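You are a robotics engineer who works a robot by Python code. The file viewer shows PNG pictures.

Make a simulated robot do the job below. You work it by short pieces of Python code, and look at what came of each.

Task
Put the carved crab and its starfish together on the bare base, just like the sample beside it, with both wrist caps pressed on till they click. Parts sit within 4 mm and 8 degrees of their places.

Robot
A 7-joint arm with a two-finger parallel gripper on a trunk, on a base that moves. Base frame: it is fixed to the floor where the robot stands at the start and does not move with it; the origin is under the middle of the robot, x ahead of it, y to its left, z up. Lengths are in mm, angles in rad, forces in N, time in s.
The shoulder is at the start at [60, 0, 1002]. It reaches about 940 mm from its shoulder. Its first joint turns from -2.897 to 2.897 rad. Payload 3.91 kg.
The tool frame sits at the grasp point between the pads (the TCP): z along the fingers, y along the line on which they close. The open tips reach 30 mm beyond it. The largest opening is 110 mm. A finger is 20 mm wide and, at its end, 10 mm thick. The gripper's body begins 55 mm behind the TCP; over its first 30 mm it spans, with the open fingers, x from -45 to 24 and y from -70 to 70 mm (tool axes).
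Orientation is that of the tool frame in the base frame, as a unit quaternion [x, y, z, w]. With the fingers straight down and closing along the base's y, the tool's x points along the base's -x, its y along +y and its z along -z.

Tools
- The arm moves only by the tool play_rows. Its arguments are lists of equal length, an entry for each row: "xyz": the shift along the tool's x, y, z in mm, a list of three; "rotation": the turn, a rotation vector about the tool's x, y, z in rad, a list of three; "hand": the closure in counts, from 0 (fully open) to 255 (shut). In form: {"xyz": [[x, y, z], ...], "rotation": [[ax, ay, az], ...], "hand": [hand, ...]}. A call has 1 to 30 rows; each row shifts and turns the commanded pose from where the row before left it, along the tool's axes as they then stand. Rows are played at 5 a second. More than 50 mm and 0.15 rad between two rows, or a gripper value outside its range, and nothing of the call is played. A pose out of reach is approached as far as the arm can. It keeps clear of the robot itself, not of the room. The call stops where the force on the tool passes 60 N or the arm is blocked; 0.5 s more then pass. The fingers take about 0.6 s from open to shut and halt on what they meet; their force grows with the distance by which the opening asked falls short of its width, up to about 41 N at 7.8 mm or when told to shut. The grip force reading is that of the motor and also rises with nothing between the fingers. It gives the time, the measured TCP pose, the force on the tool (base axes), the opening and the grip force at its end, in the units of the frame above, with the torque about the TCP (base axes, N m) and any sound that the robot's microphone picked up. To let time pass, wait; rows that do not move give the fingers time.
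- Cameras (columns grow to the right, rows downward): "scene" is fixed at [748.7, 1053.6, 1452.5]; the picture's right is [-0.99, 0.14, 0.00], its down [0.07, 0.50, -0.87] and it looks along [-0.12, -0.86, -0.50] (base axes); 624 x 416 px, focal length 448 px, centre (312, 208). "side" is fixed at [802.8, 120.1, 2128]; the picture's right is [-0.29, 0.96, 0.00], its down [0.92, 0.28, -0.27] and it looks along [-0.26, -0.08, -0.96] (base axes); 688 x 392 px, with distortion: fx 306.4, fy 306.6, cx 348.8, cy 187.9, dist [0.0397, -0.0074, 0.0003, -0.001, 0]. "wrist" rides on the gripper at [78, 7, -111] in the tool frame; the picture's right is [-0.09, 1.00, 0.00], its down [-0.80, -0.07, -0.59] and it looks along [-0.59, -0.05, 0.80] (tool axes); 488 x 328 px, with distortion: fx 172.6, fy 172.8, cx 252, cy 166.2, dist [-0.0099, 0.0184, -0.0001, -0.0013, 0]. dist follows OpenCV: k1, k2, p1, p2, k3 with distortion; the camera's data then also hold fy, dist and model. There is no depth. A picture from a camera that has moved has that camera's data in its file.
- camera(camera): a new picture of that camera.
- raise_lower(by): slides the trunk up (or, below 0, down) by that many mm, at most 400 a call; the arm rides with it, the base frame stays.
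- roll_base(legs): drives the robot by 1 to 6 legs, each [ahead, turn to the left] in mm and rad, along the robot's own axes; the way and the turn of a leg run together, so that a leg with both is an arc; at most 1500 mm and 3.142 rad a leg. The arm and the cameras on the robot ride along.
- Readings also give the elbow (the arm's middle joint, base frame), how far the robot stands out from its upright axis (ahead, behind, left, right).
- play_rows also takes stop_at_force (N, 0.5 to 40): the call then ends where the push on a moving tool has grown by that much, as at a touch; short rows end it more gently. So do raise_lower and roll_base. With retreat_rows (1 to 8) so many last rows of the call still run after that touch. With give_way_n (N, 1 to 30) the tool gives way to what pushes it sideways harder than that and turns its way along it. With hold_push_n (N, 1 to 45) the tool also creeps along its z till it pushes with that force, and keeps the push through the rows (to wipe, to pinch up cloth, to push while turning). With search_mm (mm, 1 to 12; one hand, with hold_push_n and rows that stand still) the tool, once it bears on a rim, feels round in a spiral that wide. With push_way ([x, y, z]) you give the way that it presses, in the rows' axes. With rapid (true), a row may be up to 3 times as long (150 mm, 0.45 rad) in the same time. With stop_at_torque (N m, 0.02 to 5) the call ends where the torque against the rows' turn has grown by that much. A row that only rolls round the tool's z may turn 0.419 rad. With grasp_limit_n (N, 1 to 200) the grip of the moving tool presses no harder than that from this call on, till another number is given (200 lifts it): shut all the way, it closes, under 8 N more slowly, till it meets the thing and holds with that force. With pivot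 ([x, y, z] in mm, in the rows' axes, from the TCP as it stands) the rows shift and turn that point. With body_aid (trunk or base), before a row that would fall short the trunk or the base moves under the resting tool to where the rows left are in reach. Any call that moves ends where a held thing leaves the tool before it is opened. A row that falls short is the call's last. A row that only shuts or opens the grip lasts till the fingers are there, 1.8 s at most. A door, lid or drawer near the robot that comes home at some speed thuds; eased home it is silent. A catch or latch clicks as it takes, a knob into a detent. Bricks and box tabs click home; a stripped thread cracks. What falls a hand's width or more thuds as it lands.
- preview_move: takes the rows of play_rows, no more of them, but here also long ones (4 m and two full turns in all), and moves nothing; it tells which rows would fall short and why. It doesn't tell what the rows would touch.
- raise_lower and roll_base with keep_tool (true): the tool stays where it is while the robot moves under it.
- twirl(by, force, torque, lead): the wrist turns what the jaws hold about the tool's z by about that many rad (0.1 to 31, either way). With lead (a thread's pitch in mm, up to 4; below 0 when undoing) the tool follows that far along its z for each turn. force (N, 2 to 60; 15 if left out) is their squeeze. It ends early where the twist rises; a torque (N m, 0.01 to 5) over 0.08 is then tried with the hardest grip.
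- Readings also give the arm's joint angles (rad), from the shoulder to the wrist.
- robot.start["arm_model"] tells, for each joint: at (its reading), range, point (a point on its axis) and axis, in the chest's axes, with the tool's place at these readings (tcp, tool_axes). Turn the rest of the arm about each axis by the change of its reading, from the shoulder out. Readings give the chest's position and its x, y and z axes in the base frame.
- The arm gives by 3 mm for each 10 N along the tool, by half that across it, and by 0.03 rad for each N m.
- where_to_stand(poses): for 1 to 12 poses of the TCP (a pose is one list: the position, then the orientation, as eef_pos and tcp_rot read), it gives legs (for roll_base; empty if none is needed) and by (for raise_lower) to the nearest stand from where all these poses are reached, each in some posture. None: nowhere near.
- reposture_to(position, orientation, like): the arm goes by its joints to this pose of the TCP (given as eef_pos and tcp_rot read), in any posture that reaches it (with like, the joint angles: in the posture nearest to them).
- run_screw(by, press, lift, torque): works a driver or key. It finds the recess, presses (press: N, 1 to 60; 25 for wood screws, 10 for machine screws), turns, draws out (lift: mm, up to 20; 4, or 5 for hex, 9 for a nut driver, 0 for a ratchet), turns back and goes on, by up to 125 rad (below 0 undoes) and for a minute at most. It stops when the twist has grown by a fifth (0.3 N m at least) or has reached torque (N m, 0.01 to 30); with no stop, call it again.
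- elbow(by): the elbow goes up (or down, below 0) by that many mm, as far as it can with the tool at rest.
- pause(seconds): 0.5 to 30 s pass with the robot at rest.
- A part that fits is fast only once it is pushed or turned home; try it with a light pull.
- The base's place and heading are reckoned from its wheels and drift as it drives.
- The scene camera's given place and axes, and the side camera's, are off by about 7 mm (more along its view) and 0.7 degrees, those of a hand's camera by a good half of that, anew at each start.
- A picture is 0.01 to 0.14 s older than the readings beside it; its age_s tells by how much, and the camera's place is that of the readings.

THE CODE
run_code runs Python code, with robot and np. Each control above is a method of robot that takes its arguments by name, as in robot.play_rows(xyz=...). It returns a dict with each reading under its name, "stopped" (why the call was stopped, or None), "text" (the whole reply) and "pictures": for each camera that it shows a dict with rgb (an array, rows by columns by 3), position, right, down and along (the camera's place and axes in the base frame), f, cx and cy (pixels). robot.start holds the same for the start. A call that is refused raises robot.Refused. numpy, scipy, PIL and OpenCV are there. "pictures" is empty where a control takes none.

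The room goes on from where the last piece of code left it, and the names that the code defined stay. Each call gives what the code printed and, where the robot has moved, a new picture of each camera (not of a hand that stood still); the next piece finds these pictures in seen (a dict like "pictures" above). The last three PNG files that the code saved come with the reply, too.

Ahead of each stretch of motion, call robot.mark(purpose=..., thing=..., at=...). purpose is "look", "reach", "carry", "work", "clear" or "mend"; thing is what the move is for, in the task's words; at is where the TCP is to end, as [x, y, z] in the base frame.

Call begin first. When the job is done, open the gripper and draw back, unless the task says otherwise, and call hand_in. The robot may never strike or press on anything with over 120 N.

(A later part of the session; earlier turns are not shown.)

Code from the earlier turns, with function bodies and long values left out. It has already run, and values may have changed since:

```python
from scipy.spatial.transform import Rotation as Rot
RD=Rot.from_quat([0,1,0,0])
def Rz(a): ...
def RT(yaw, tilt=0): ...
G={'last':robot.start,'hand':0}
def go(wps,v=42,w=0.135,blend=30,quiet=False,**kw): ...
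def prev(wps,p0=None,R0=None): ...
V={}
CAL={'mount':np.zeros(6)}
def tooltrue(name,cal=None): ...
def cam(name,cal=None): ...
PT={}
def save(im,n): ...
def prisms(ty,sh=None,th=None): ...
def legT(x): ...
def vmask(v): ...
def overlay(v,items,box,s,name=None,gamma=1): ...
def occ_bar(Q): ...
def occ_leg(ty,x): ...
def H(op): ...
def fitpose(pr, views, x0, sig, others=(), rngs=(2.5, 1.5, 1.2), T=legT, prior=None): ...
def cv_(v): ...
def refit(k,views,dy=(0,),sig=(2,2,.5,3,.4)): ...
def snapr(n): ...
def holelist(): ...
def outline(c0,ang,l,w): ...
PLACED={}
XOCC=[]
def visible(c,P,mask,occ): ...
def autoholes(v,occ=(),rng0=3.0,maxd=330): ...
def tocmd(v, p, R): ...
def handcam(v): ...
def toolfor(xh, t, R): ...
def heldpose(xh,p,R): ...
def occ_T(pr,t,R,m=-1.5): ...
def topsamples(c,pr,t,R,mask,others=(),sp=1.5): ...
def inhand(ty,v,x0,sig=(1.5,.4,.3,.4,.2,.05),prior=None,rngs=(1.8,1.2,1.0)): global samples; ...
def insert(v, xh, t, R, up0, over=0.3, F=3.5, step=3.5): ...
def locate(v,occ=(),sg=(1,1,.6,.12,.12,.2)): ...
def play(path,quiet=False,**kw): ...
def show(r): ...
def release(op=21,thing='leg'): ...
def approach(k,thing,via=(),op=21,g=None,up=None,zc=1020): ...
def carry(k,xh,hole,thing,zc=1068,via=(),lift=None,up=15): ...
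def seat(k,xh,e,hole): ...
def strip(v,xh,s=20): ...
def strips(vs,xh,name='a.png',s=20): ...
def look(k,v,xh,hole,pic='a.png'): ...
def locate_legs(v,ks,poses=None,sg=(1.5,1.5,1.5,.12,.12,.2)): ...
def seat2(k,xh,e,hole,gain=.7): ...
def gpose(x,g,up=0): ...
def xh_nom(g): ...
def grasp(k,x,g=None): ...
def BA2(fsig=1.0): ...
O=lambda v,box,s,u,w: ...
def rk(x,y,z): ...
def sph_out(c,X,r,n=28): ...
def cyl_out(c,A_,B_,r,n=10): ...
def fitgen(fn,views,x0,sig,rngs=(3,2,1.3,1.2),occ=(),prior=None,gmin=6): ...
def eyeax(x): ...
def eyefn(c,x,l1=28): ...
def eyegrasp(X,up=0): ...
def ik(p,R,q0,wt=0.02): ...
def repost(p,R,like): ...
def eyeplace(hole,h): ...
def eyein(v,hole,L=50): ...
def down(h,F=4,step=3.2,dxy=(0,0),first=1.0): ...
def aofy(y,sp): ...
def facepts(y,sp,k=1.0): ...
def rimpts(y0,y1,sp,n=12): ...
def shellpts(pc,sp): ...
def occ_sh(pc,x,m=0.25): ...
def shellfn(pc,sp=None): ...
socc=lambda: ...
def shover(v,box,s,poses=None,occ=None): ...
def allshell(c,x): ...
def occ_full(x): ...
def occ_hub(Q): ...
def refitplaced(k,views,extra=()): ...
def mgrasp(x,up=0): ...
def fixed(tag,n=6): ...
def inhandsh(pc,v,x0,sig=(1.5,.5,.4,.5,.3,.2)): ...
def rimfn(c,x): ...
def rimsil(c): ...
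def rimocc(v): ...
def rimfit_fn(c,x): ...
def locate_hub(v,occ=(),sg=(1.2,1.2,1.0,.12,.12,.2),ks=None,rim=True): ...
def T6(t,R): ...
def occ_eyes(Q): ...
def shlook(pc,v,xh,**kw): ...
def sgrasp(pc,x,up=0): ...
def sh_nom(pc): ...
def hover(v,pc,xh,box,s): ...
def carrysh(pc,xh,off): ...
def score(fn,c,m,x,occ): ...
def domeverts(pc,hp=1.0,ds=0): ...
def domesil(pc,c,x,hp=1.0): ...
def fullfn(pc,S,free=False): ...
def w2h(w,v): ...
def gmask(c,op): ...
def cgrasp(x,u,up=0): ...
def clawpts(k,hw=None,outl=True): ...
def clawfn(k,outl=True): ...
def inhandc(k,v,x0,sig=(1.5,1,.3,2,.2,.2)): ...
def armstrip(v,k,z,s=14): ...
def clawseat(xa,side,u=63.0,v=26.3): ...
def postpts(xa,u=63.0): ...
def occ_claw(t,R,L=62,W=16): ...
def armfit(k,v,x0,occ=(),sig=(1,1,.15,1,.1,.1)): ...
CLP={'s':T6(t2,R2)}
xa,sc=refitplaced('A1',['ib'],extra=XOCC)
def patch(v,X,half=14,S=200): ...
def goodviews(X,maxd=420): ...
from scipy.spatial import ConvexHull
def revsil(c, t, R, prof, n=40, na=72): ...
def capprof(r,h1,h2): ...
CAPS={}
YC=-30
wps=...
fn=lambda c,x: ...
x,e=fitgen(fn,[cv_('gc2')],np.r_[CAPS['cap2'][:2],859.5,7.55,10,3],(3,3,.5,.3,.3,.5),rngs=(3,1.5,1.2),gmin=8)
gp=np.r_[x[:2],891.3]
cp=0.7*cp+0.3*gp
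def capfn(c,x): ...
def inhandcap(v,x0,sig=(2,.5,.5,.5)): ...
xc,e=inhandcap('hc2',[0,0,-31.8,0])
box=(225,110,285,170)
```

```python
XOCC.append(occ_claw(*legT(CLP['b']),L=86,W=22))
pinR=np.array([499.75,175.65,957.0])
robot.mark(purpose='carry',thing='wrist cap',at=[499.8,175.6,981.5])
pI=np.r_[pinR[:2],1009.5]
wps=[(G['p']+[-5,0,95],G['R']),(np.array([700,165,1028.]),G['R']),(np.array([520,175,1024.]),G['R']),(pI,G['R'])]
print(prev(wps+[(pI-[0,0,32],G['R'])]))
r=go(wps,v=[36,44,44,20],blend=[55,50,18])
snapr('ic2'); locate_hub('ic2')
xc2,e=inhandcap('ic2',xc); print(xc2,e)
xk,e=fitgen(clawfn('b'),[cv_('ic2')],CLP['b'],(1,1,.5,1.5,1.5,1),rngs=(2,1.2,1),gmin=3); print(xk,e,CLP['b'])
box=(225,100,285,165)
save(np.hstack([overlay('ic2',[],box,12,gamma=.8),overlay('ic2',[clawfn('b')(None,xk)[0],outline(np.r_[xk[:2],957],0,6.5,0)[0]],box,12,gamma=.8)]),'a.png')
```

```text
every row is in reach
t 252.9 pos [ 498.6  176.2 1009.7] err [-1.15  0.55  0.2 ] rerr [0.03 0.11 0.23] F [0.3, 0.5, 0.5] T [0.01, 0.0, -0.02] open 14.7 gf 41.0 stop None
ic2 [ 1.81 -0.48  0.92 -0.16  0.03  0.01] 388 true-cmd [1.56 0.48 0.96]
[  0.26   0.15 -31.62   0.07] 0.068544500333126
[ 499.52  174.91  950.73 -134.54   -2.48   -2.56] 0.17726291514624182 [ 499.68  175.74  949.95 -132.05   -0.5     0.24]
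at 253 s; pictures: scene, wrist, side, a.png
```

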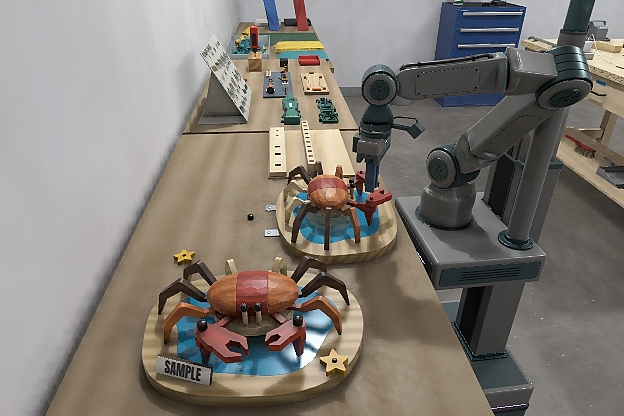

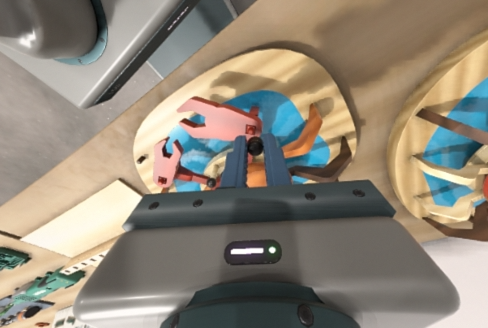

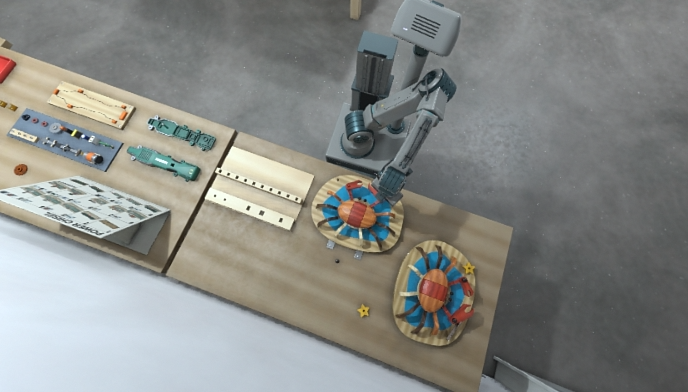

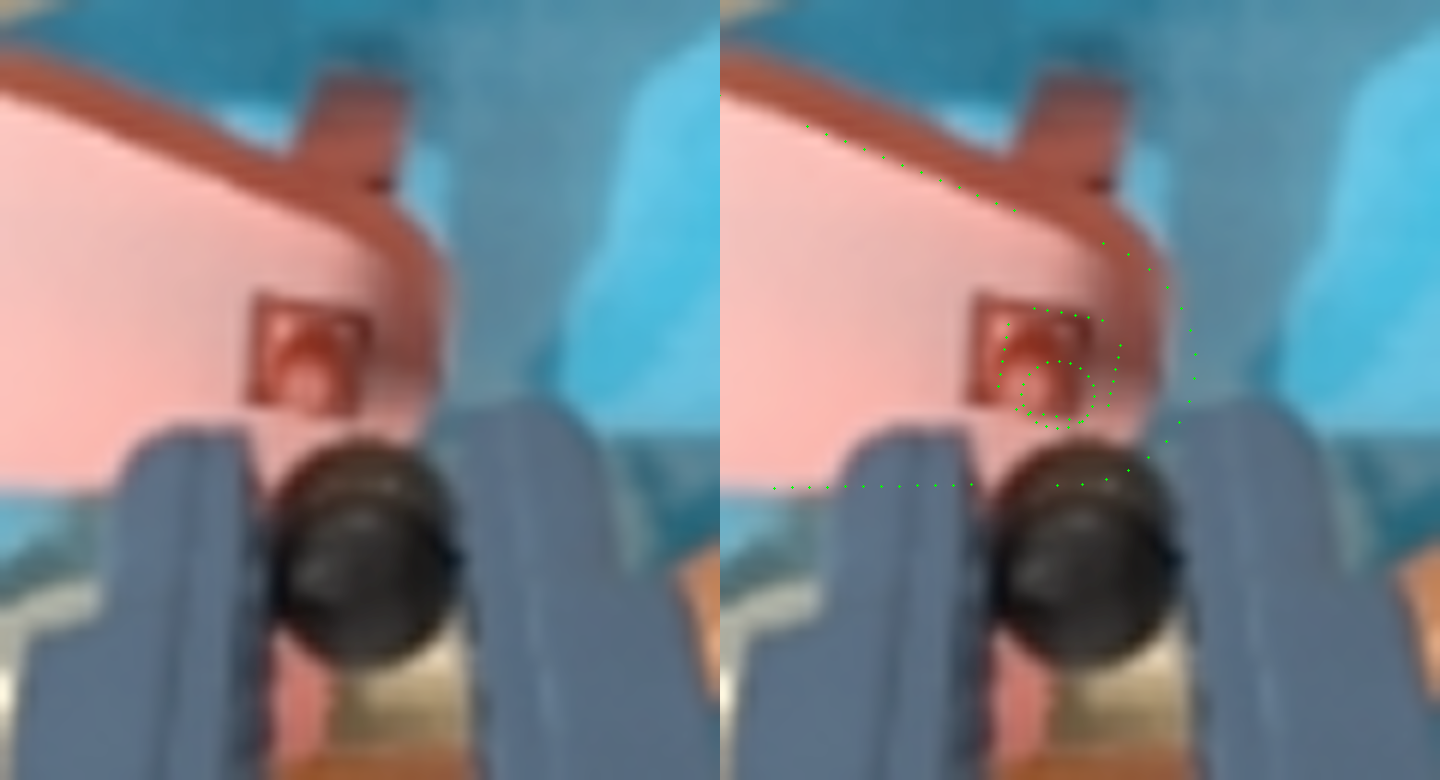

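```python
x0=CLP['b'].copy(); x0[:3]+=Rz(x0[3]).apply([2.5,0,-.5]); x0[4]=-4
xk,e=fitgen(clawfn('b'),[cv_('ic2')],x0,(2,2,.7,3,4,2),rngs=(3,2,1.2,1),gmin=3); print(xk,e,CLP['b'])
x0=CLP['s'].copy(); x0[:3]+=Rz(x0[3]).apply([1.5,0,-.5]); x0[4]=-3
xs,e=fitgen(clawfn('s'),[cv_('ic2')],x0,(2,2,.7,3,4,2),rngs=(3,2,1.2,1),gmin=3); print(xs,e,CLP['s'])
a,b=fixed('6')
box=(145,85,285,200)
save(overlay('ic2',[clawfn('b')(None,xk)[0],clawfn('s')(None,xs)[0]],box,10,gamma=1),'a.png')
save(overlay(a,[clawfn('b')(None,xk)[0],clawfn('s')(None,xs)[0]],(335,160,405,235),12),'b.png')
```

```text
[ 497.38  172.86  950.2  -132.23   -7.39    1.8 ] 0.24007775712144314 [ 499.68  175.74  949.95 -132.05   -0.5     0.24]
[488.57  33.21 950.89 123.27  -7.77   1.17] 0.1455059409072579 [490.81  31.47 949.16 125.26   0.16  -0.3 ]
at 253 s; pictures: a.png, b.png
```

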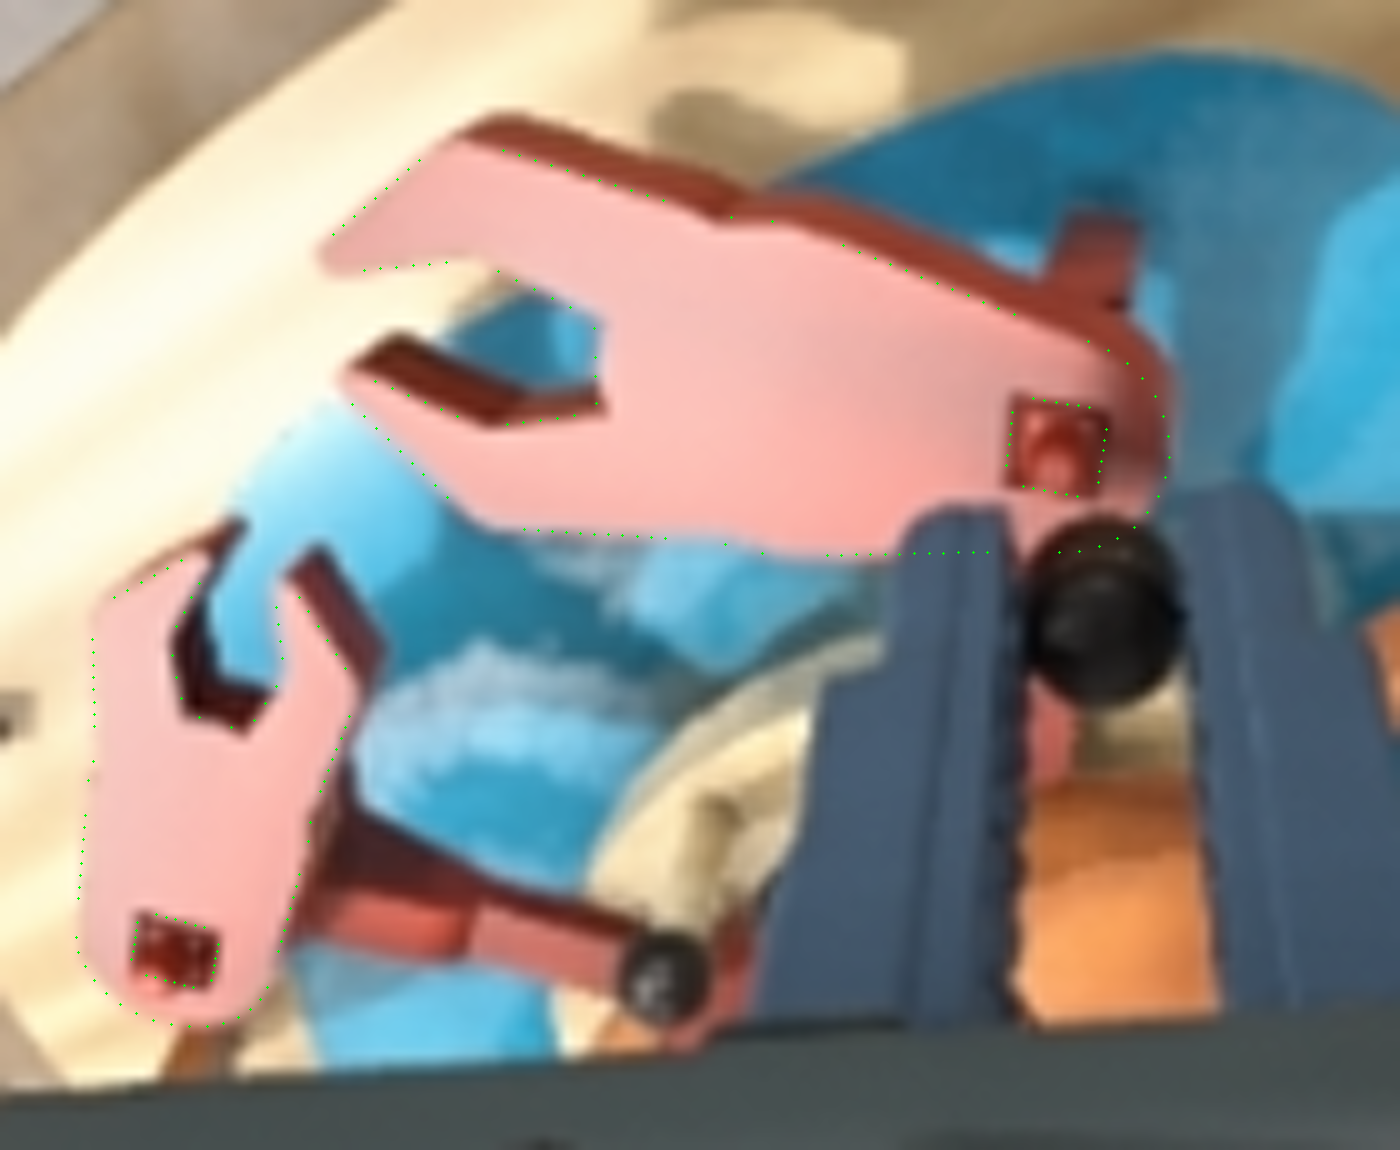

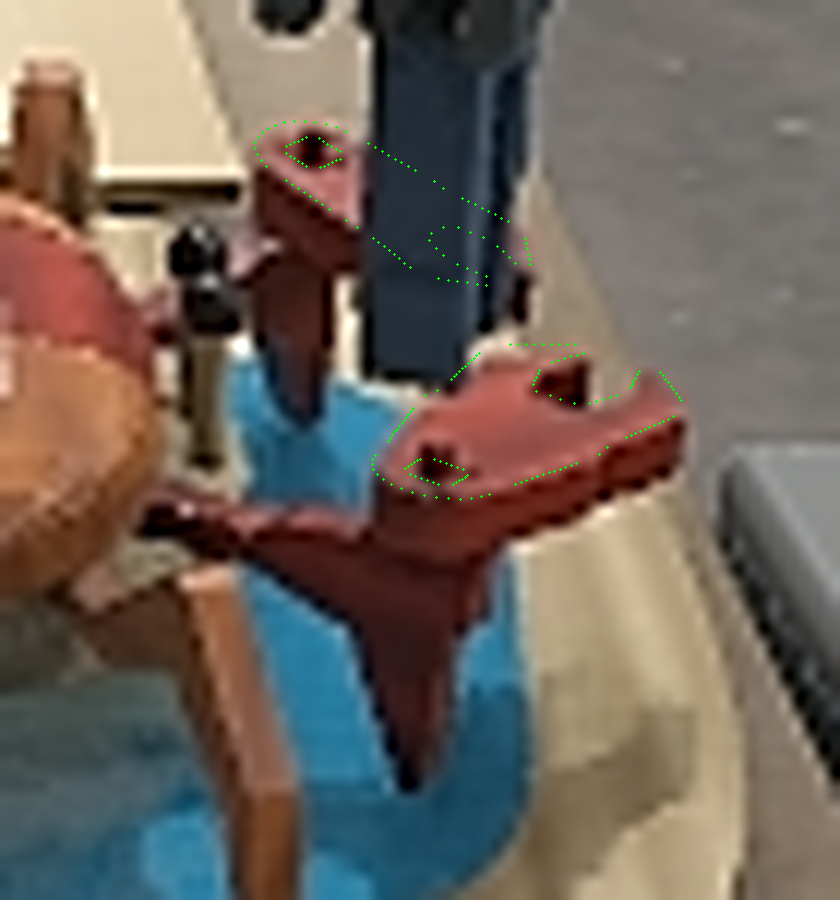

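```python
def cappos(v,xc):
    p,R=tooltrue(v); return p+(R*RD.inv()).apply(xc[:3])
xa4,sc=fitpose(prisms('A'),[cv_('ic2'),cv_('scene6')],np.r_[xa[:5],4],[.5,.5,.4,1.5,.5,3],[occ_leg(j[0],y) for j,y in PLACED.items() if j!='A1']+[occ_hub]+XOCC,rngs=(2,1.3,1.2)); print(xa4,sc)
pin=xk[:3]+Rz(xk[3]).apply([0.5,0,0]); pin[2]=958
c0=cappos('ic2',xc2); print(c0,pin)
d=pin+[0,0,3.2]-c0; print(d)
r=go([(G['p']+d*[1,1,.6],G['R']),(G['p']+d,G['R'])],v=7,blend=3)
snapr('jc2'); CAL['jc2']=CAL['ic2'].copy(); locate_hub('jc2')
xk2,e=fitgen(clawfn('b'),[cv_('jc2')],xk,(2,2,.15,1,.3,.3),rngs=(2,1.2,1),gmin=3); print(xk2,e)
c1=cappos('jc2',xc2); print(c1,'off',c1-xk2[:3]-Rz(xk[3]).apply([0.5,0,0]))
box=(215,105,285,175)
save(np.hstack([overlay('jc2',[],box,10,gamma=.8),overlay('jc2',[clawfn('b')(None,xk2)[0]],box,10,gamma=.8)]),'a.png')
```

```text
[545.24 132.89 920.98 135.56   2.07   3.76] 0.5646737468260933
[501.53 176.04 978.84] [497.04 172.49 958.  ]
[ -4.49  -3.55 -17.64]
t 254.2 pos [495.4 172.5 992.3] err [0.14 0.4  0.44] rerr [0.03 0.11 0.23] F [0.2, 0.2, -0.2] T [0.01, -0.01, 0.01] open 14.7 gf 40.9 stop None
jc2 [ 1.28 -0.42  0.08 -0.1   0.05  0.05] 313 true-cmd [ 1.62 -0.1   0.19]
[ 497.65  173.12  950.2  -132.18   -7.4     1.59] 0.1671413730639554
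[497.12 171.95 960.43] off [-0.19 -0.8  10.23]
at 254 s; pictures: scene, wrist, side, a.png
```

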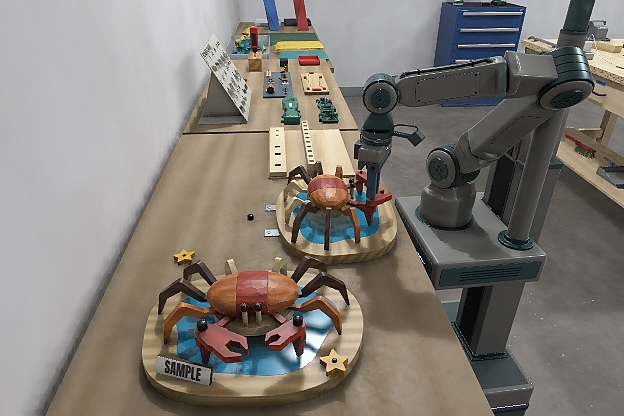

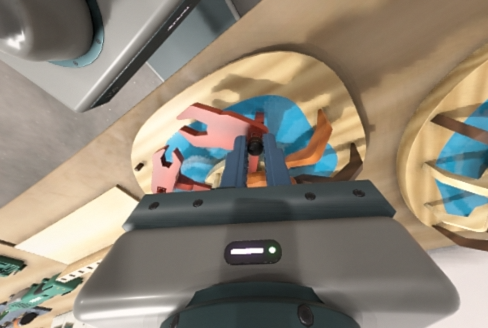

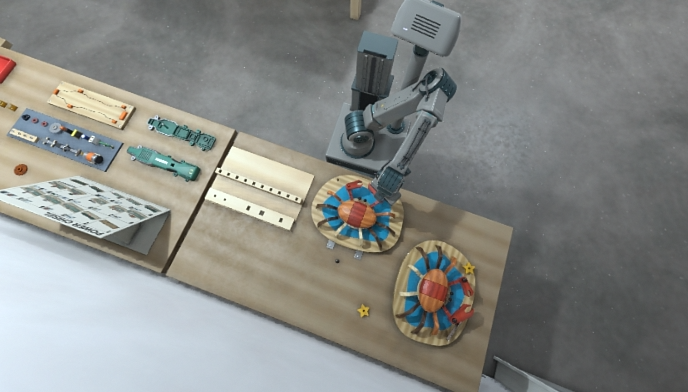

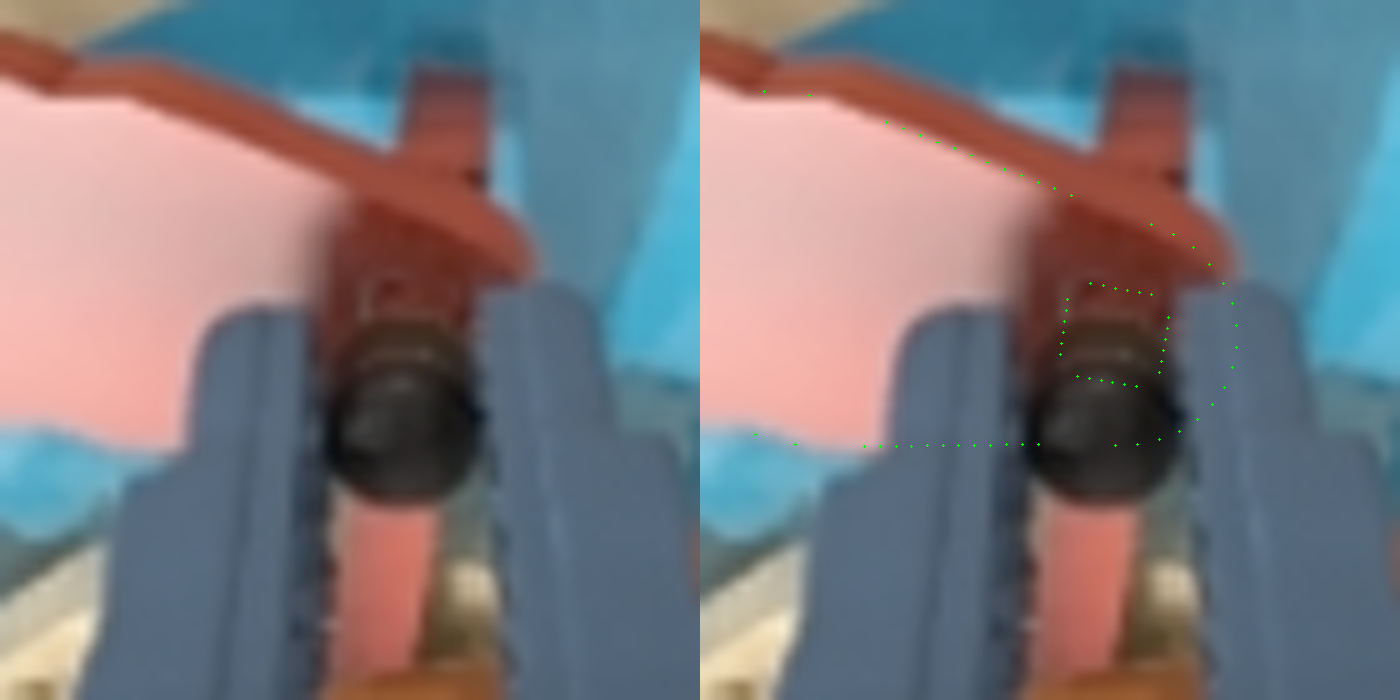

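```python
p0=G['p'].copy(); R0=G['R']; back=Rz(xk2[3]).apply([-1,0,0])
c=np.array([0.2,0.8,0])
path=[(p0+c+[0,0,-1.0],R0,255),(p0+c+[0,0,-2.6],R0,255),(p0+c+[0,0,-4.2],R0,255),(p0+c+back*.5+[0,0,-5.8],R0,255),(p0+c+back*1.3+[0,0,-7.2],R0,255),(p0+c+back*2+[0,0,-8.6],R0,255),(p0+c+back*2+[0,0,-10.0],R0,255),(p0+c+back*2+[0,0,-11.4],R0,255)]
r=play(path,stop_at_force=5); print(r['stopped'])
snapr('kc2'); CAL['kc2']=CAL['jc2'].copy(); locate_hub('kc2')
xk3,e=fitgen(clawfn('b'),[cv_('kc2')],np.r_[xk2[:3]+back*1.5,xk2[3],-4,1],(2,2,.5,1.5,3,2),rngs=(3,2,1.2,1),gmin=3); print(xk3,e)
xc3,e=inhandcap('kc2',xc2); print(xc3,e)
c1=cappos('kc2',xc2); print(c1,'off',c1-xk3[:3],G['p']-p0)
box=(165,95,295,185)
save(overlay('kc2',[clawfn('b')(None,xk3)[0]],box,10,gamma=.8),'a.png')
```

```text
t 256.1 pos [497.9 175.5 980.5] err [1.1  1.12 0.04] rerr [0.   0.   0.23] F [0.4, 0.9, 5.0] T [0.03, -0.07, -0.01] open 14.7 gf 40.6 stop None
    ['heard: snap']
None
kc2 [ 1.25 -0.64  0.67 -0.01  0.02  0.02] 260 true-cmd [2.12 0.04 1.  ]
[ 499.4   176.25  951.85 -133.84   -0.08   -1.69] 0.15474005601637497
[  0.28   0.11 -31.61   0.07] 0.02667654785455478
[499.25 174.41 949.85] off [-0.16 -1.84 -2.01] [  1.54   2.28 -11.4 ]
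at 256 s; pictures: scene, wrist, side, a.png
```

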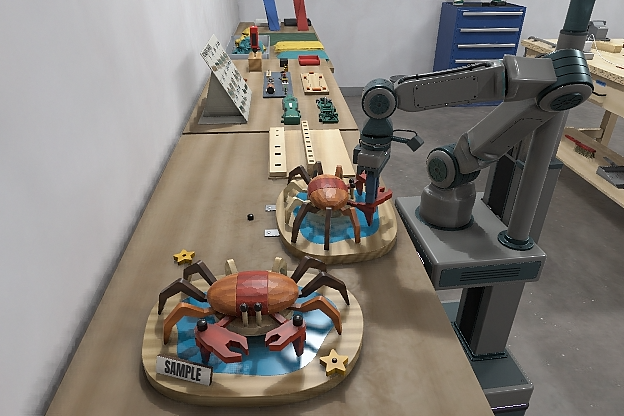

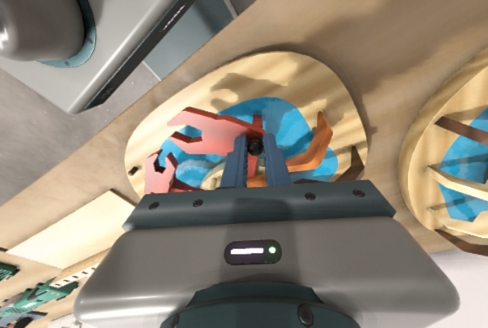

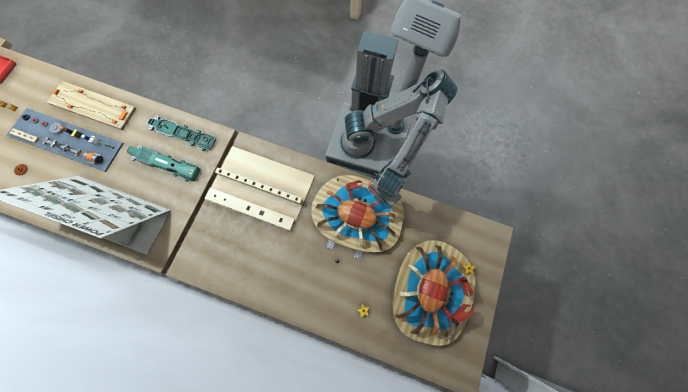

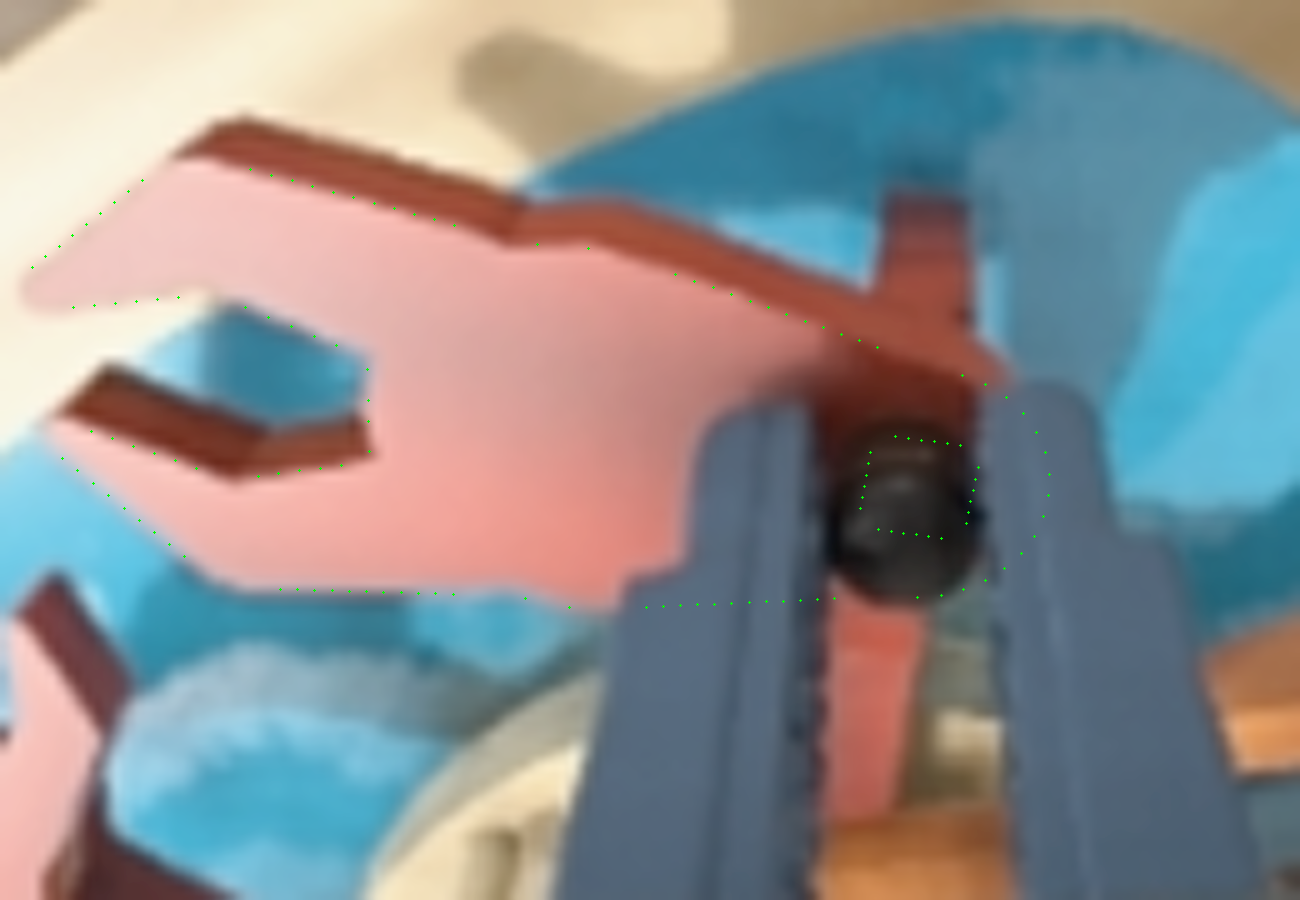

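```python
robot.mark(purpose='work',thing='wrist cap',at=(G['p']+[0,0,3.2]).tolist())
p1=G['p'].copy()
r=play([(p1+[0,0,1.6],R0,255),(p1+[0,0,3.2],R0,255),(p1+[0,0,3.2],R0,255),(p1+[0,0,3.2],R0,255)])
snapr('lc2'); CAL['lc2']=CAL['kc2'].copy(); locate_hub('lc2')
xk4,e=fitgen(clawfn('b'),[cv_('lc2')],xk3+[0,0,1,0,0,0],(2,2,.5,1.5,3,2),rngs=(3,2,1.2,1),gmin=3); print(xk4,e)
c1=cappos('lc2',xc2); print(c1,'off',c1-xk4[:3])
box=(165,95,295,185)
save(np.vstack([overlay('kc2',[],box,7,gamma=.8),overlay('lc2',[],box,7,gamma=.8)]),'a.png')
```

```text
t 257.1 pos [498.1 174.9 982.5] err [ 1.3   0.52 -1.16] rerr [0.03 0.11 0.23] F [0.6, 0.1, -1.3] T [0.05, 0.05, -0.03] open 14.7 gf 41.1 stop None
    ['mean force: [0.15, 0.62, -0.61]']
lc2 [ 1.   -0.26 -0.2  -0.03  0.02  0.03] 267 true-cmd [ 2.03 -0.19 -0.93]
[ 499.35  176.09  953.6  -133.17    0.85   -2.64] 0.1515152658475483
[499.11 174.16 951.11] off [-0.24 -1.93 -2.48]
at 257 s; pictures: scene, wrist, side, a.png
```

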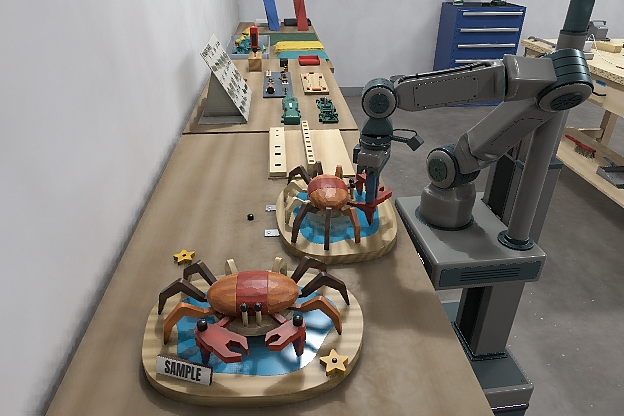

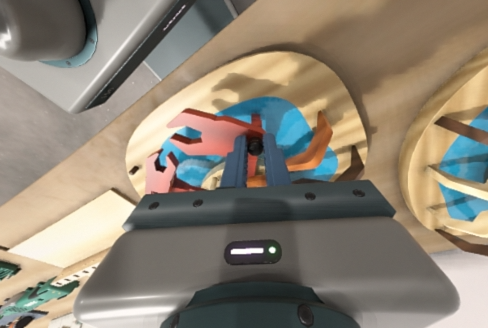

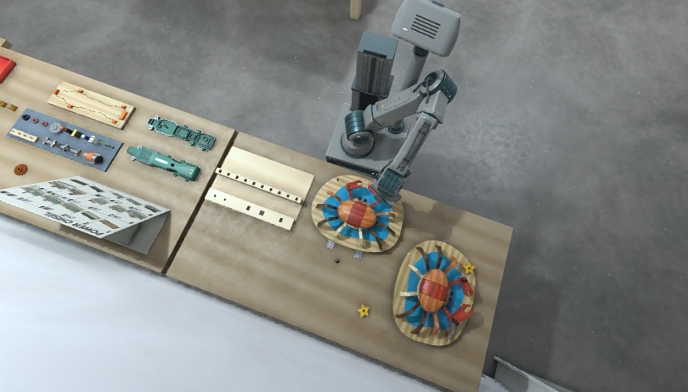

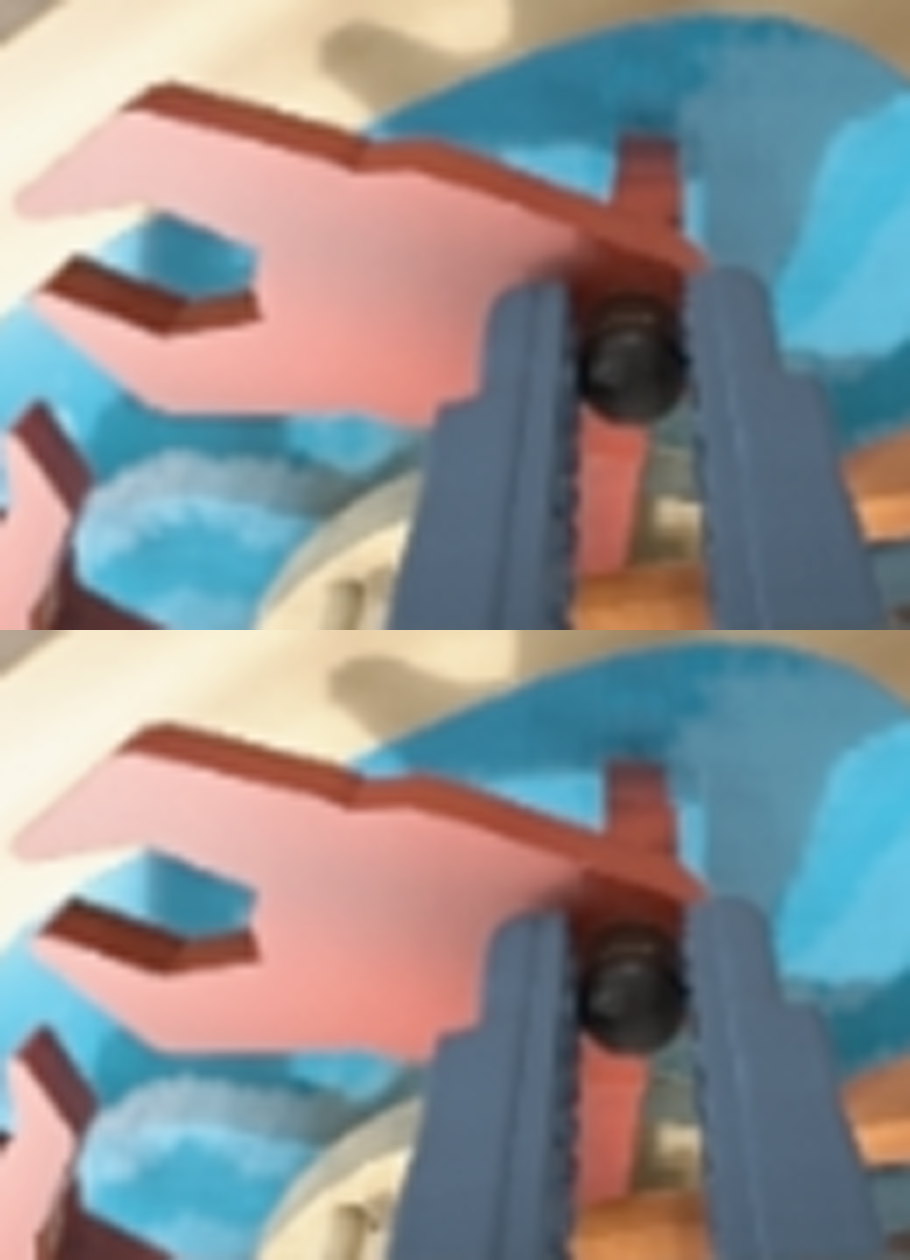

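```python
x1,e=fitgen(lambda c,x:revsil(c,x[:3],Rz(0),capprof(7.5,10,3)),[cv_('gc2'),cv_('pc2'),cv_('hc2')],np.r_[CAPS['cap1'][:2],859.5],(3,3,.4),rngs=(3,1.5,1.2),gmin=8); print(x1,e)
gp=np.r_[x1[:2]-[0.3,0],891.8]
wps=[(G['p']+[0,0,42],G['R'],H(26)),(np.array([690,105,1025.]),G['R'],H(26)),(gp+[0,0,85],G['R'],H(26)),(gp+[0,0,20],G['R'],H(26)),(gp,G['R'],H(26))]
print(prev(wps))
robot.mark(purpose='clear',thing='wrist cap',at=(G['p']+[0,0,42]).tolist())
play([(p1+[0,0,1.2],R0,255),(p1+[0,0,1.2],R0,H(26))],quiet=True)
snapr('mc2')
robot.mark(purpose='reach',thing='wrist cap',at=gp.tolist())
r=go(wps,v=[28,44,44,32,14],blend=[18,45,35,5])
snapr('pc1')
xc,e=inhandcap('pc1',[0,0,-31.7,0],(3,3,.3,.1)); print(xc,e)
box=(225,110,285,170)
save(overlay(handcam('pc1'),[capfn(handcam('pc1'),xc)[0]],box,8,gamma=.7),'a.png')
save(overlay('mc2',[],(165,95,295,185),7,gamma=.8),'b.png')
```

```text
[777.09  74.12 859.86] 0.1584934187548401
every row is in reach
t 261.0 pos [778.9  73.8 890.7] err [ 2.11 -0.32 -1.1 ] rerr [0.03 0.11 0.23] F [0.1, -0.4, -0.4] T [-0.03, 0.01, -0.01] open 25.3 gf 0.2 stop None
[ -1.18  -1.34 -31.69   0.  ] 0.13452506682431972
at 261 s; pictures: scene, wrist, side, a.png, b.png
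```

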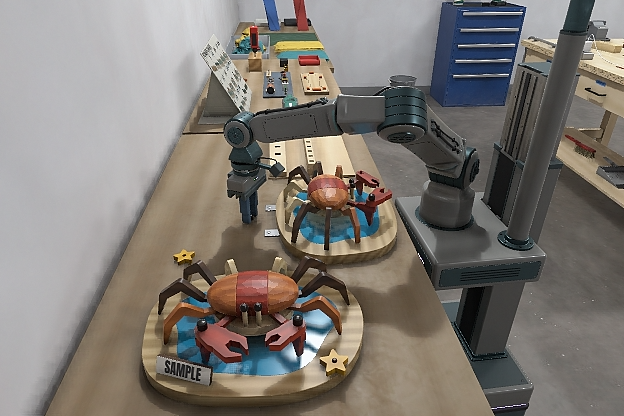

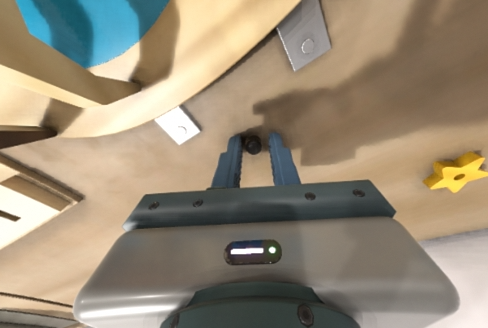

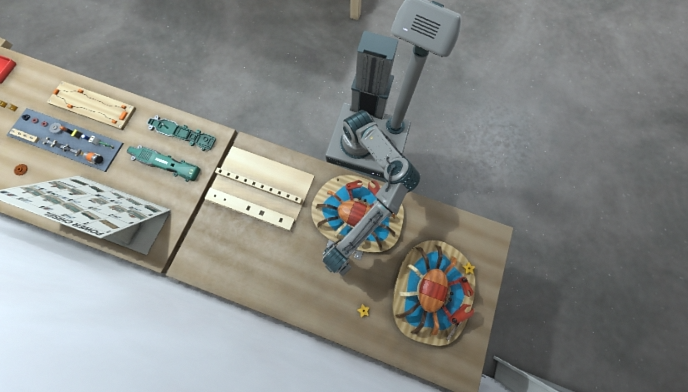

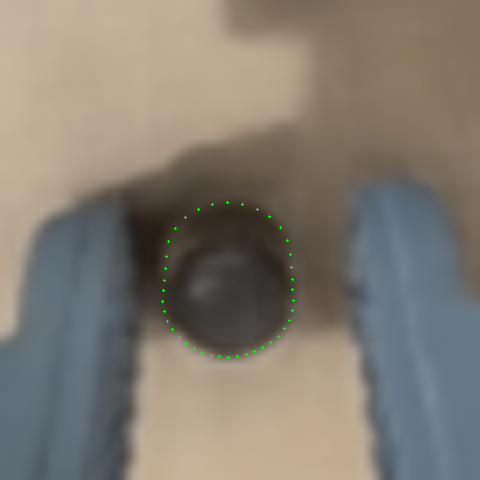

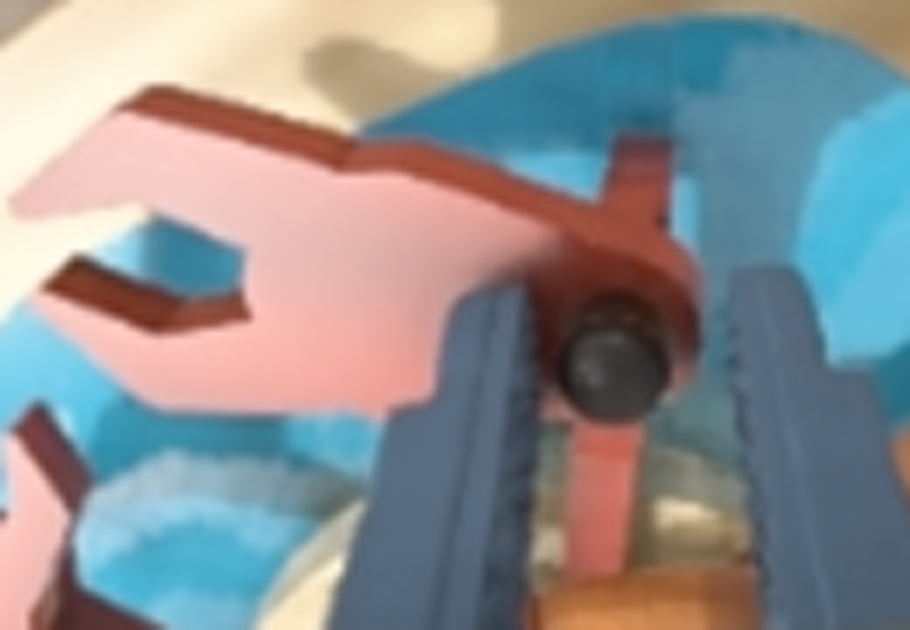

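```python
r=play([(G['p'],G['R'],255)])
snapr('hc1')
xc,e=inhandcap('hc1',[-1.2,0,-31.6,0]); print(xc,e)
pinL=xs[:3]+Rz(xs[3]).apply([0.5,0,0])
pI=np.r_[pinL[:2]-Rz(YC).apply([xc[0],xc[1],0])[:2]-[1.3,0],1009.5]
robot.mark(purpose='carry',thing='wrist cap',at=[490.5,31.5,981])
wps=[(G['p']+[0,0,100],G['R']),(np.array([680,58,1028.]),G['R']),(pI+[20,3,14],G['R']),(pI,G['R'])]
t=prev(wps+[(pI-[0,0,32],G['R'])]); print(t)
if abs(G['last']['opening']-14.7)<.6 and t.startswith('every'):
    r=go(wps,v=[36,44,44,20],blend=[50,50,18])
    snapr('ic1'); locate_hub('ic1')
    xc2,e=inhandcap('ic1',xc); print(xc2,e)
    xk,e=fitgen(clawfn('s'),[cv_('ic1')],xs,(2,2,.7,3,3,2),rngs=(3,2,1.2,1),gmin=3); print(xk,e,xs)
    box=(215,85,300,170)
    save(np.hstack([overlay('ic1',[],box,9,gamma=.8),overlay('ic1',[clawfn('s')(None,xk)[0],outline(np.r_[xk[:2],958]+Rz(xk[3]).apply([0.5,0,0]),0,6.5,0)[0]],box,9,gamma=.8)]),'a.png')
```

```text
t 261.5 pos [778.9  73.9 890.5] err [ 2.11 -0.22 -1.3 ] rerr [0.03 0.11 0.23] F [-0.4, 0.1, -0.3] T [0.0, -0.01, -0.01] open 14.7 gf 41.4 stop None
    ['mean force: [0.03, -0.15, 0.37]']
[ -0.62   0.15 -31.54   0.02] 0.0460709398079668
every row is in reach
t 264.5 pos [ 489.1   35.2 1010.5] err [1.64 2.01 1.  ] rerr [0.03 0.11 0.23] F [0.6, 0.0, -0.1] T [0.02, 0.0, 0.04] open 14.7 gf 40.7 stop None
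ic1 [ 0.69  0.1   0.31 -0.01  0.19 -0.02] 595 true-cmd [2.11 1.29 0.63]
[ -0.54   0.19 -31.57   0.02] 0.042061872555846466
[488.14  33.98 951.4  124.14  -3.45   0.03] 0.1879759119822873 [488.57  33.21 950.89 123.27  -7.77   1.17]
at 265 s; pictures: scene, wrist, side, a.png
```

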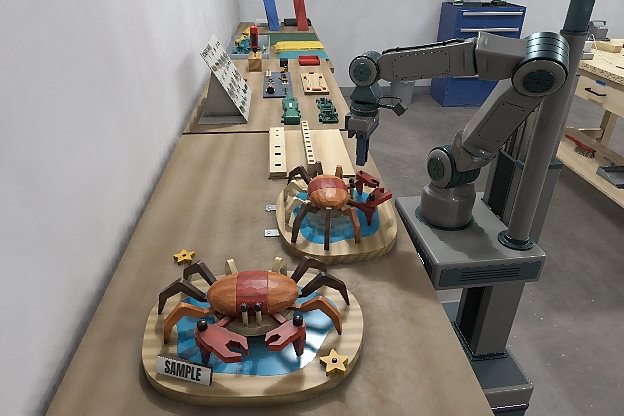

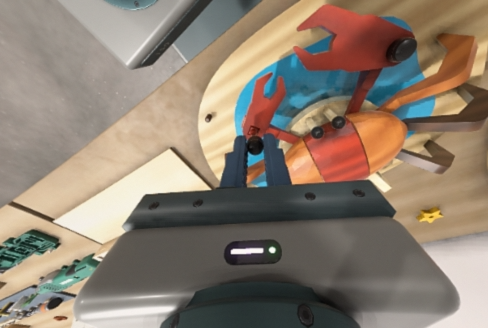

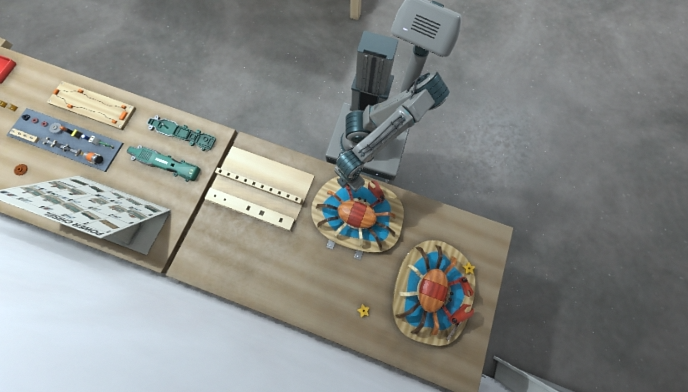

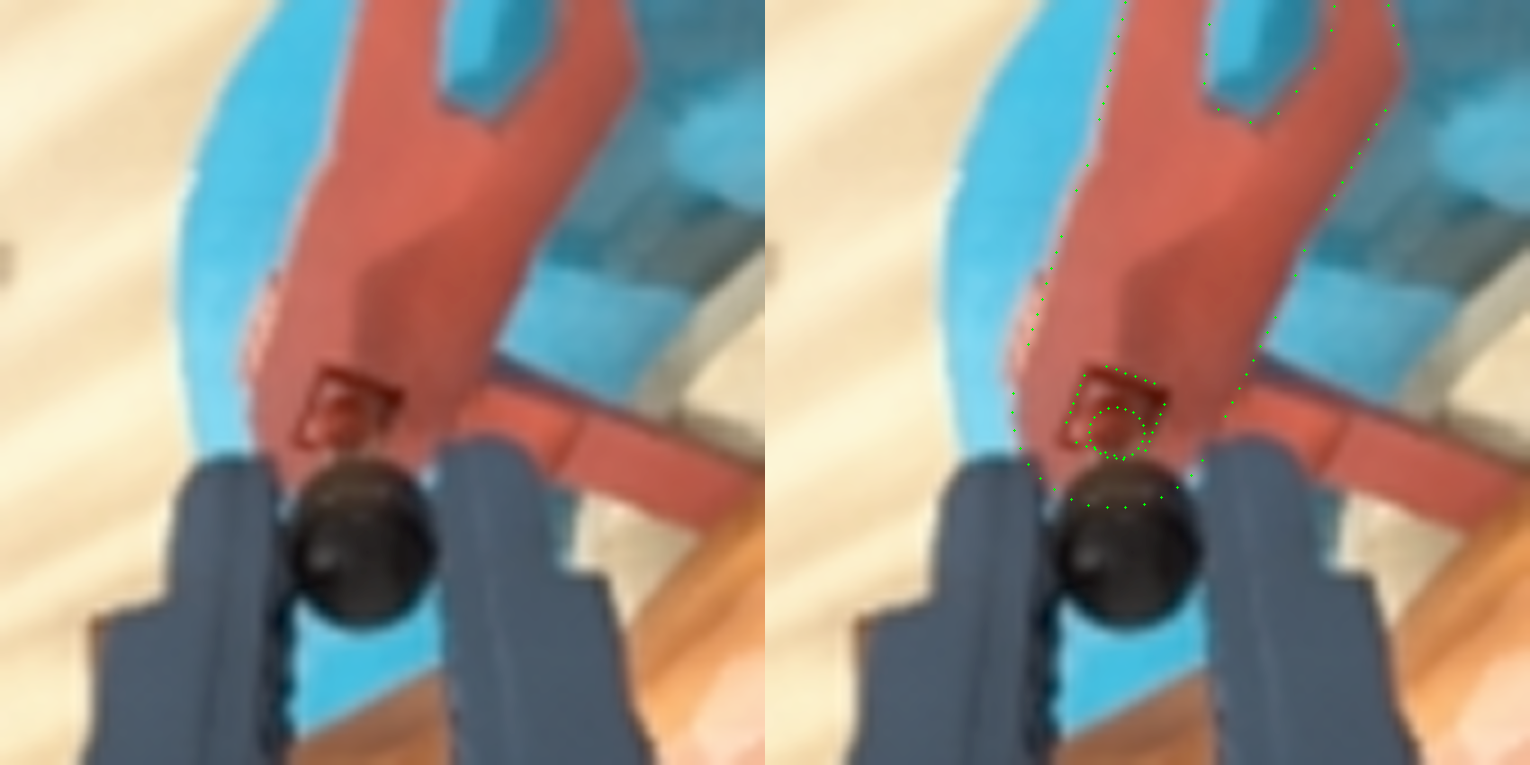

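```python
xk,e=fitgen(clawfn('s'),[cv_('ic1'),cv_('ic2'),cv_('jc2')],np.r_[xk[:2],950.4,xk[3],-6,0],(2,2,.4,3,3,2),rngs=(2,1.2,1),gmin=3); print(xk,e)
xk,e=fitgen(clawfn('s'),[cv_('ic1')],xk,(2,2,.1,1,.5,.5),rngs=(1.5,1.2,1),gmin=3); print(xk,e)
offp=Rz(xk[3]).apply([0.3,0,0])+Rz(YC).apply([0,-0.6,0])
pin=xk[:3]+offp; pin[2]=958
c0=cappos('ic1',xc2); print(c0,pin)
d=pin+[0,0,3.4]-c0; print(d)
r=go([(G['p']+d*[1,1,.6],G['R']),(G['p']+d,G['R'])],v=7,blend=3)
snapr('jc1'); CAL['jc1']=CAL['ic1'].copy(); locate_hub('jc1')
xk2,e=fitgen(clawfn('s'),[cv_('jc1')],xk,(2,2,.1,1,.3,.3),rngs=(2,1.2,1),gmin=3); print(xk2,e)
c1=cappos('jc1',xc2); print(c1,'off',c1-xk2[:3]-offp)
box=(215,85,300,170)
save(np.hstack([overlay('jc1',[],box,9,gamma=.8),overlay('jc1',[clawfn('s')(None,xk2)[0]],box,9,gamma=.8)]),'a.png')
```

```text
[488.39  33.79 951.13 123.29  -8.06   0.13] 0.22487838680232425
[488.25  33.92 951.15 123.6   -7.61  -0.06] 0.2401103951535117
[489.04  34.91 978.56] [487.78  33.65 958.  ]
[ -1.26  -1.26 -17.16]
t 266.0 pos [487.7  32.9 992.2] err [ 1.5   0.97 -0.14] rerr [0.03 0.11 0.23] F [-0.2, -0.6, 0.3] T [0.0, 0.0, 0.01] open 14.7 gf 41.5 stop None
jc1 [ 0.9  -0.33  0.93 -0.05  0.15 -0.14] 485 true-cmd [2.05 0.44 1.15]
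[488.25  34.12 951.19 123.67  -7.5   -0.14] 0.19847072308361793
[487.75  32.77 961.92] off [-0.03 -1.08 10.73]
at 266 s; pictures: scene, wrist, side, a.png
```

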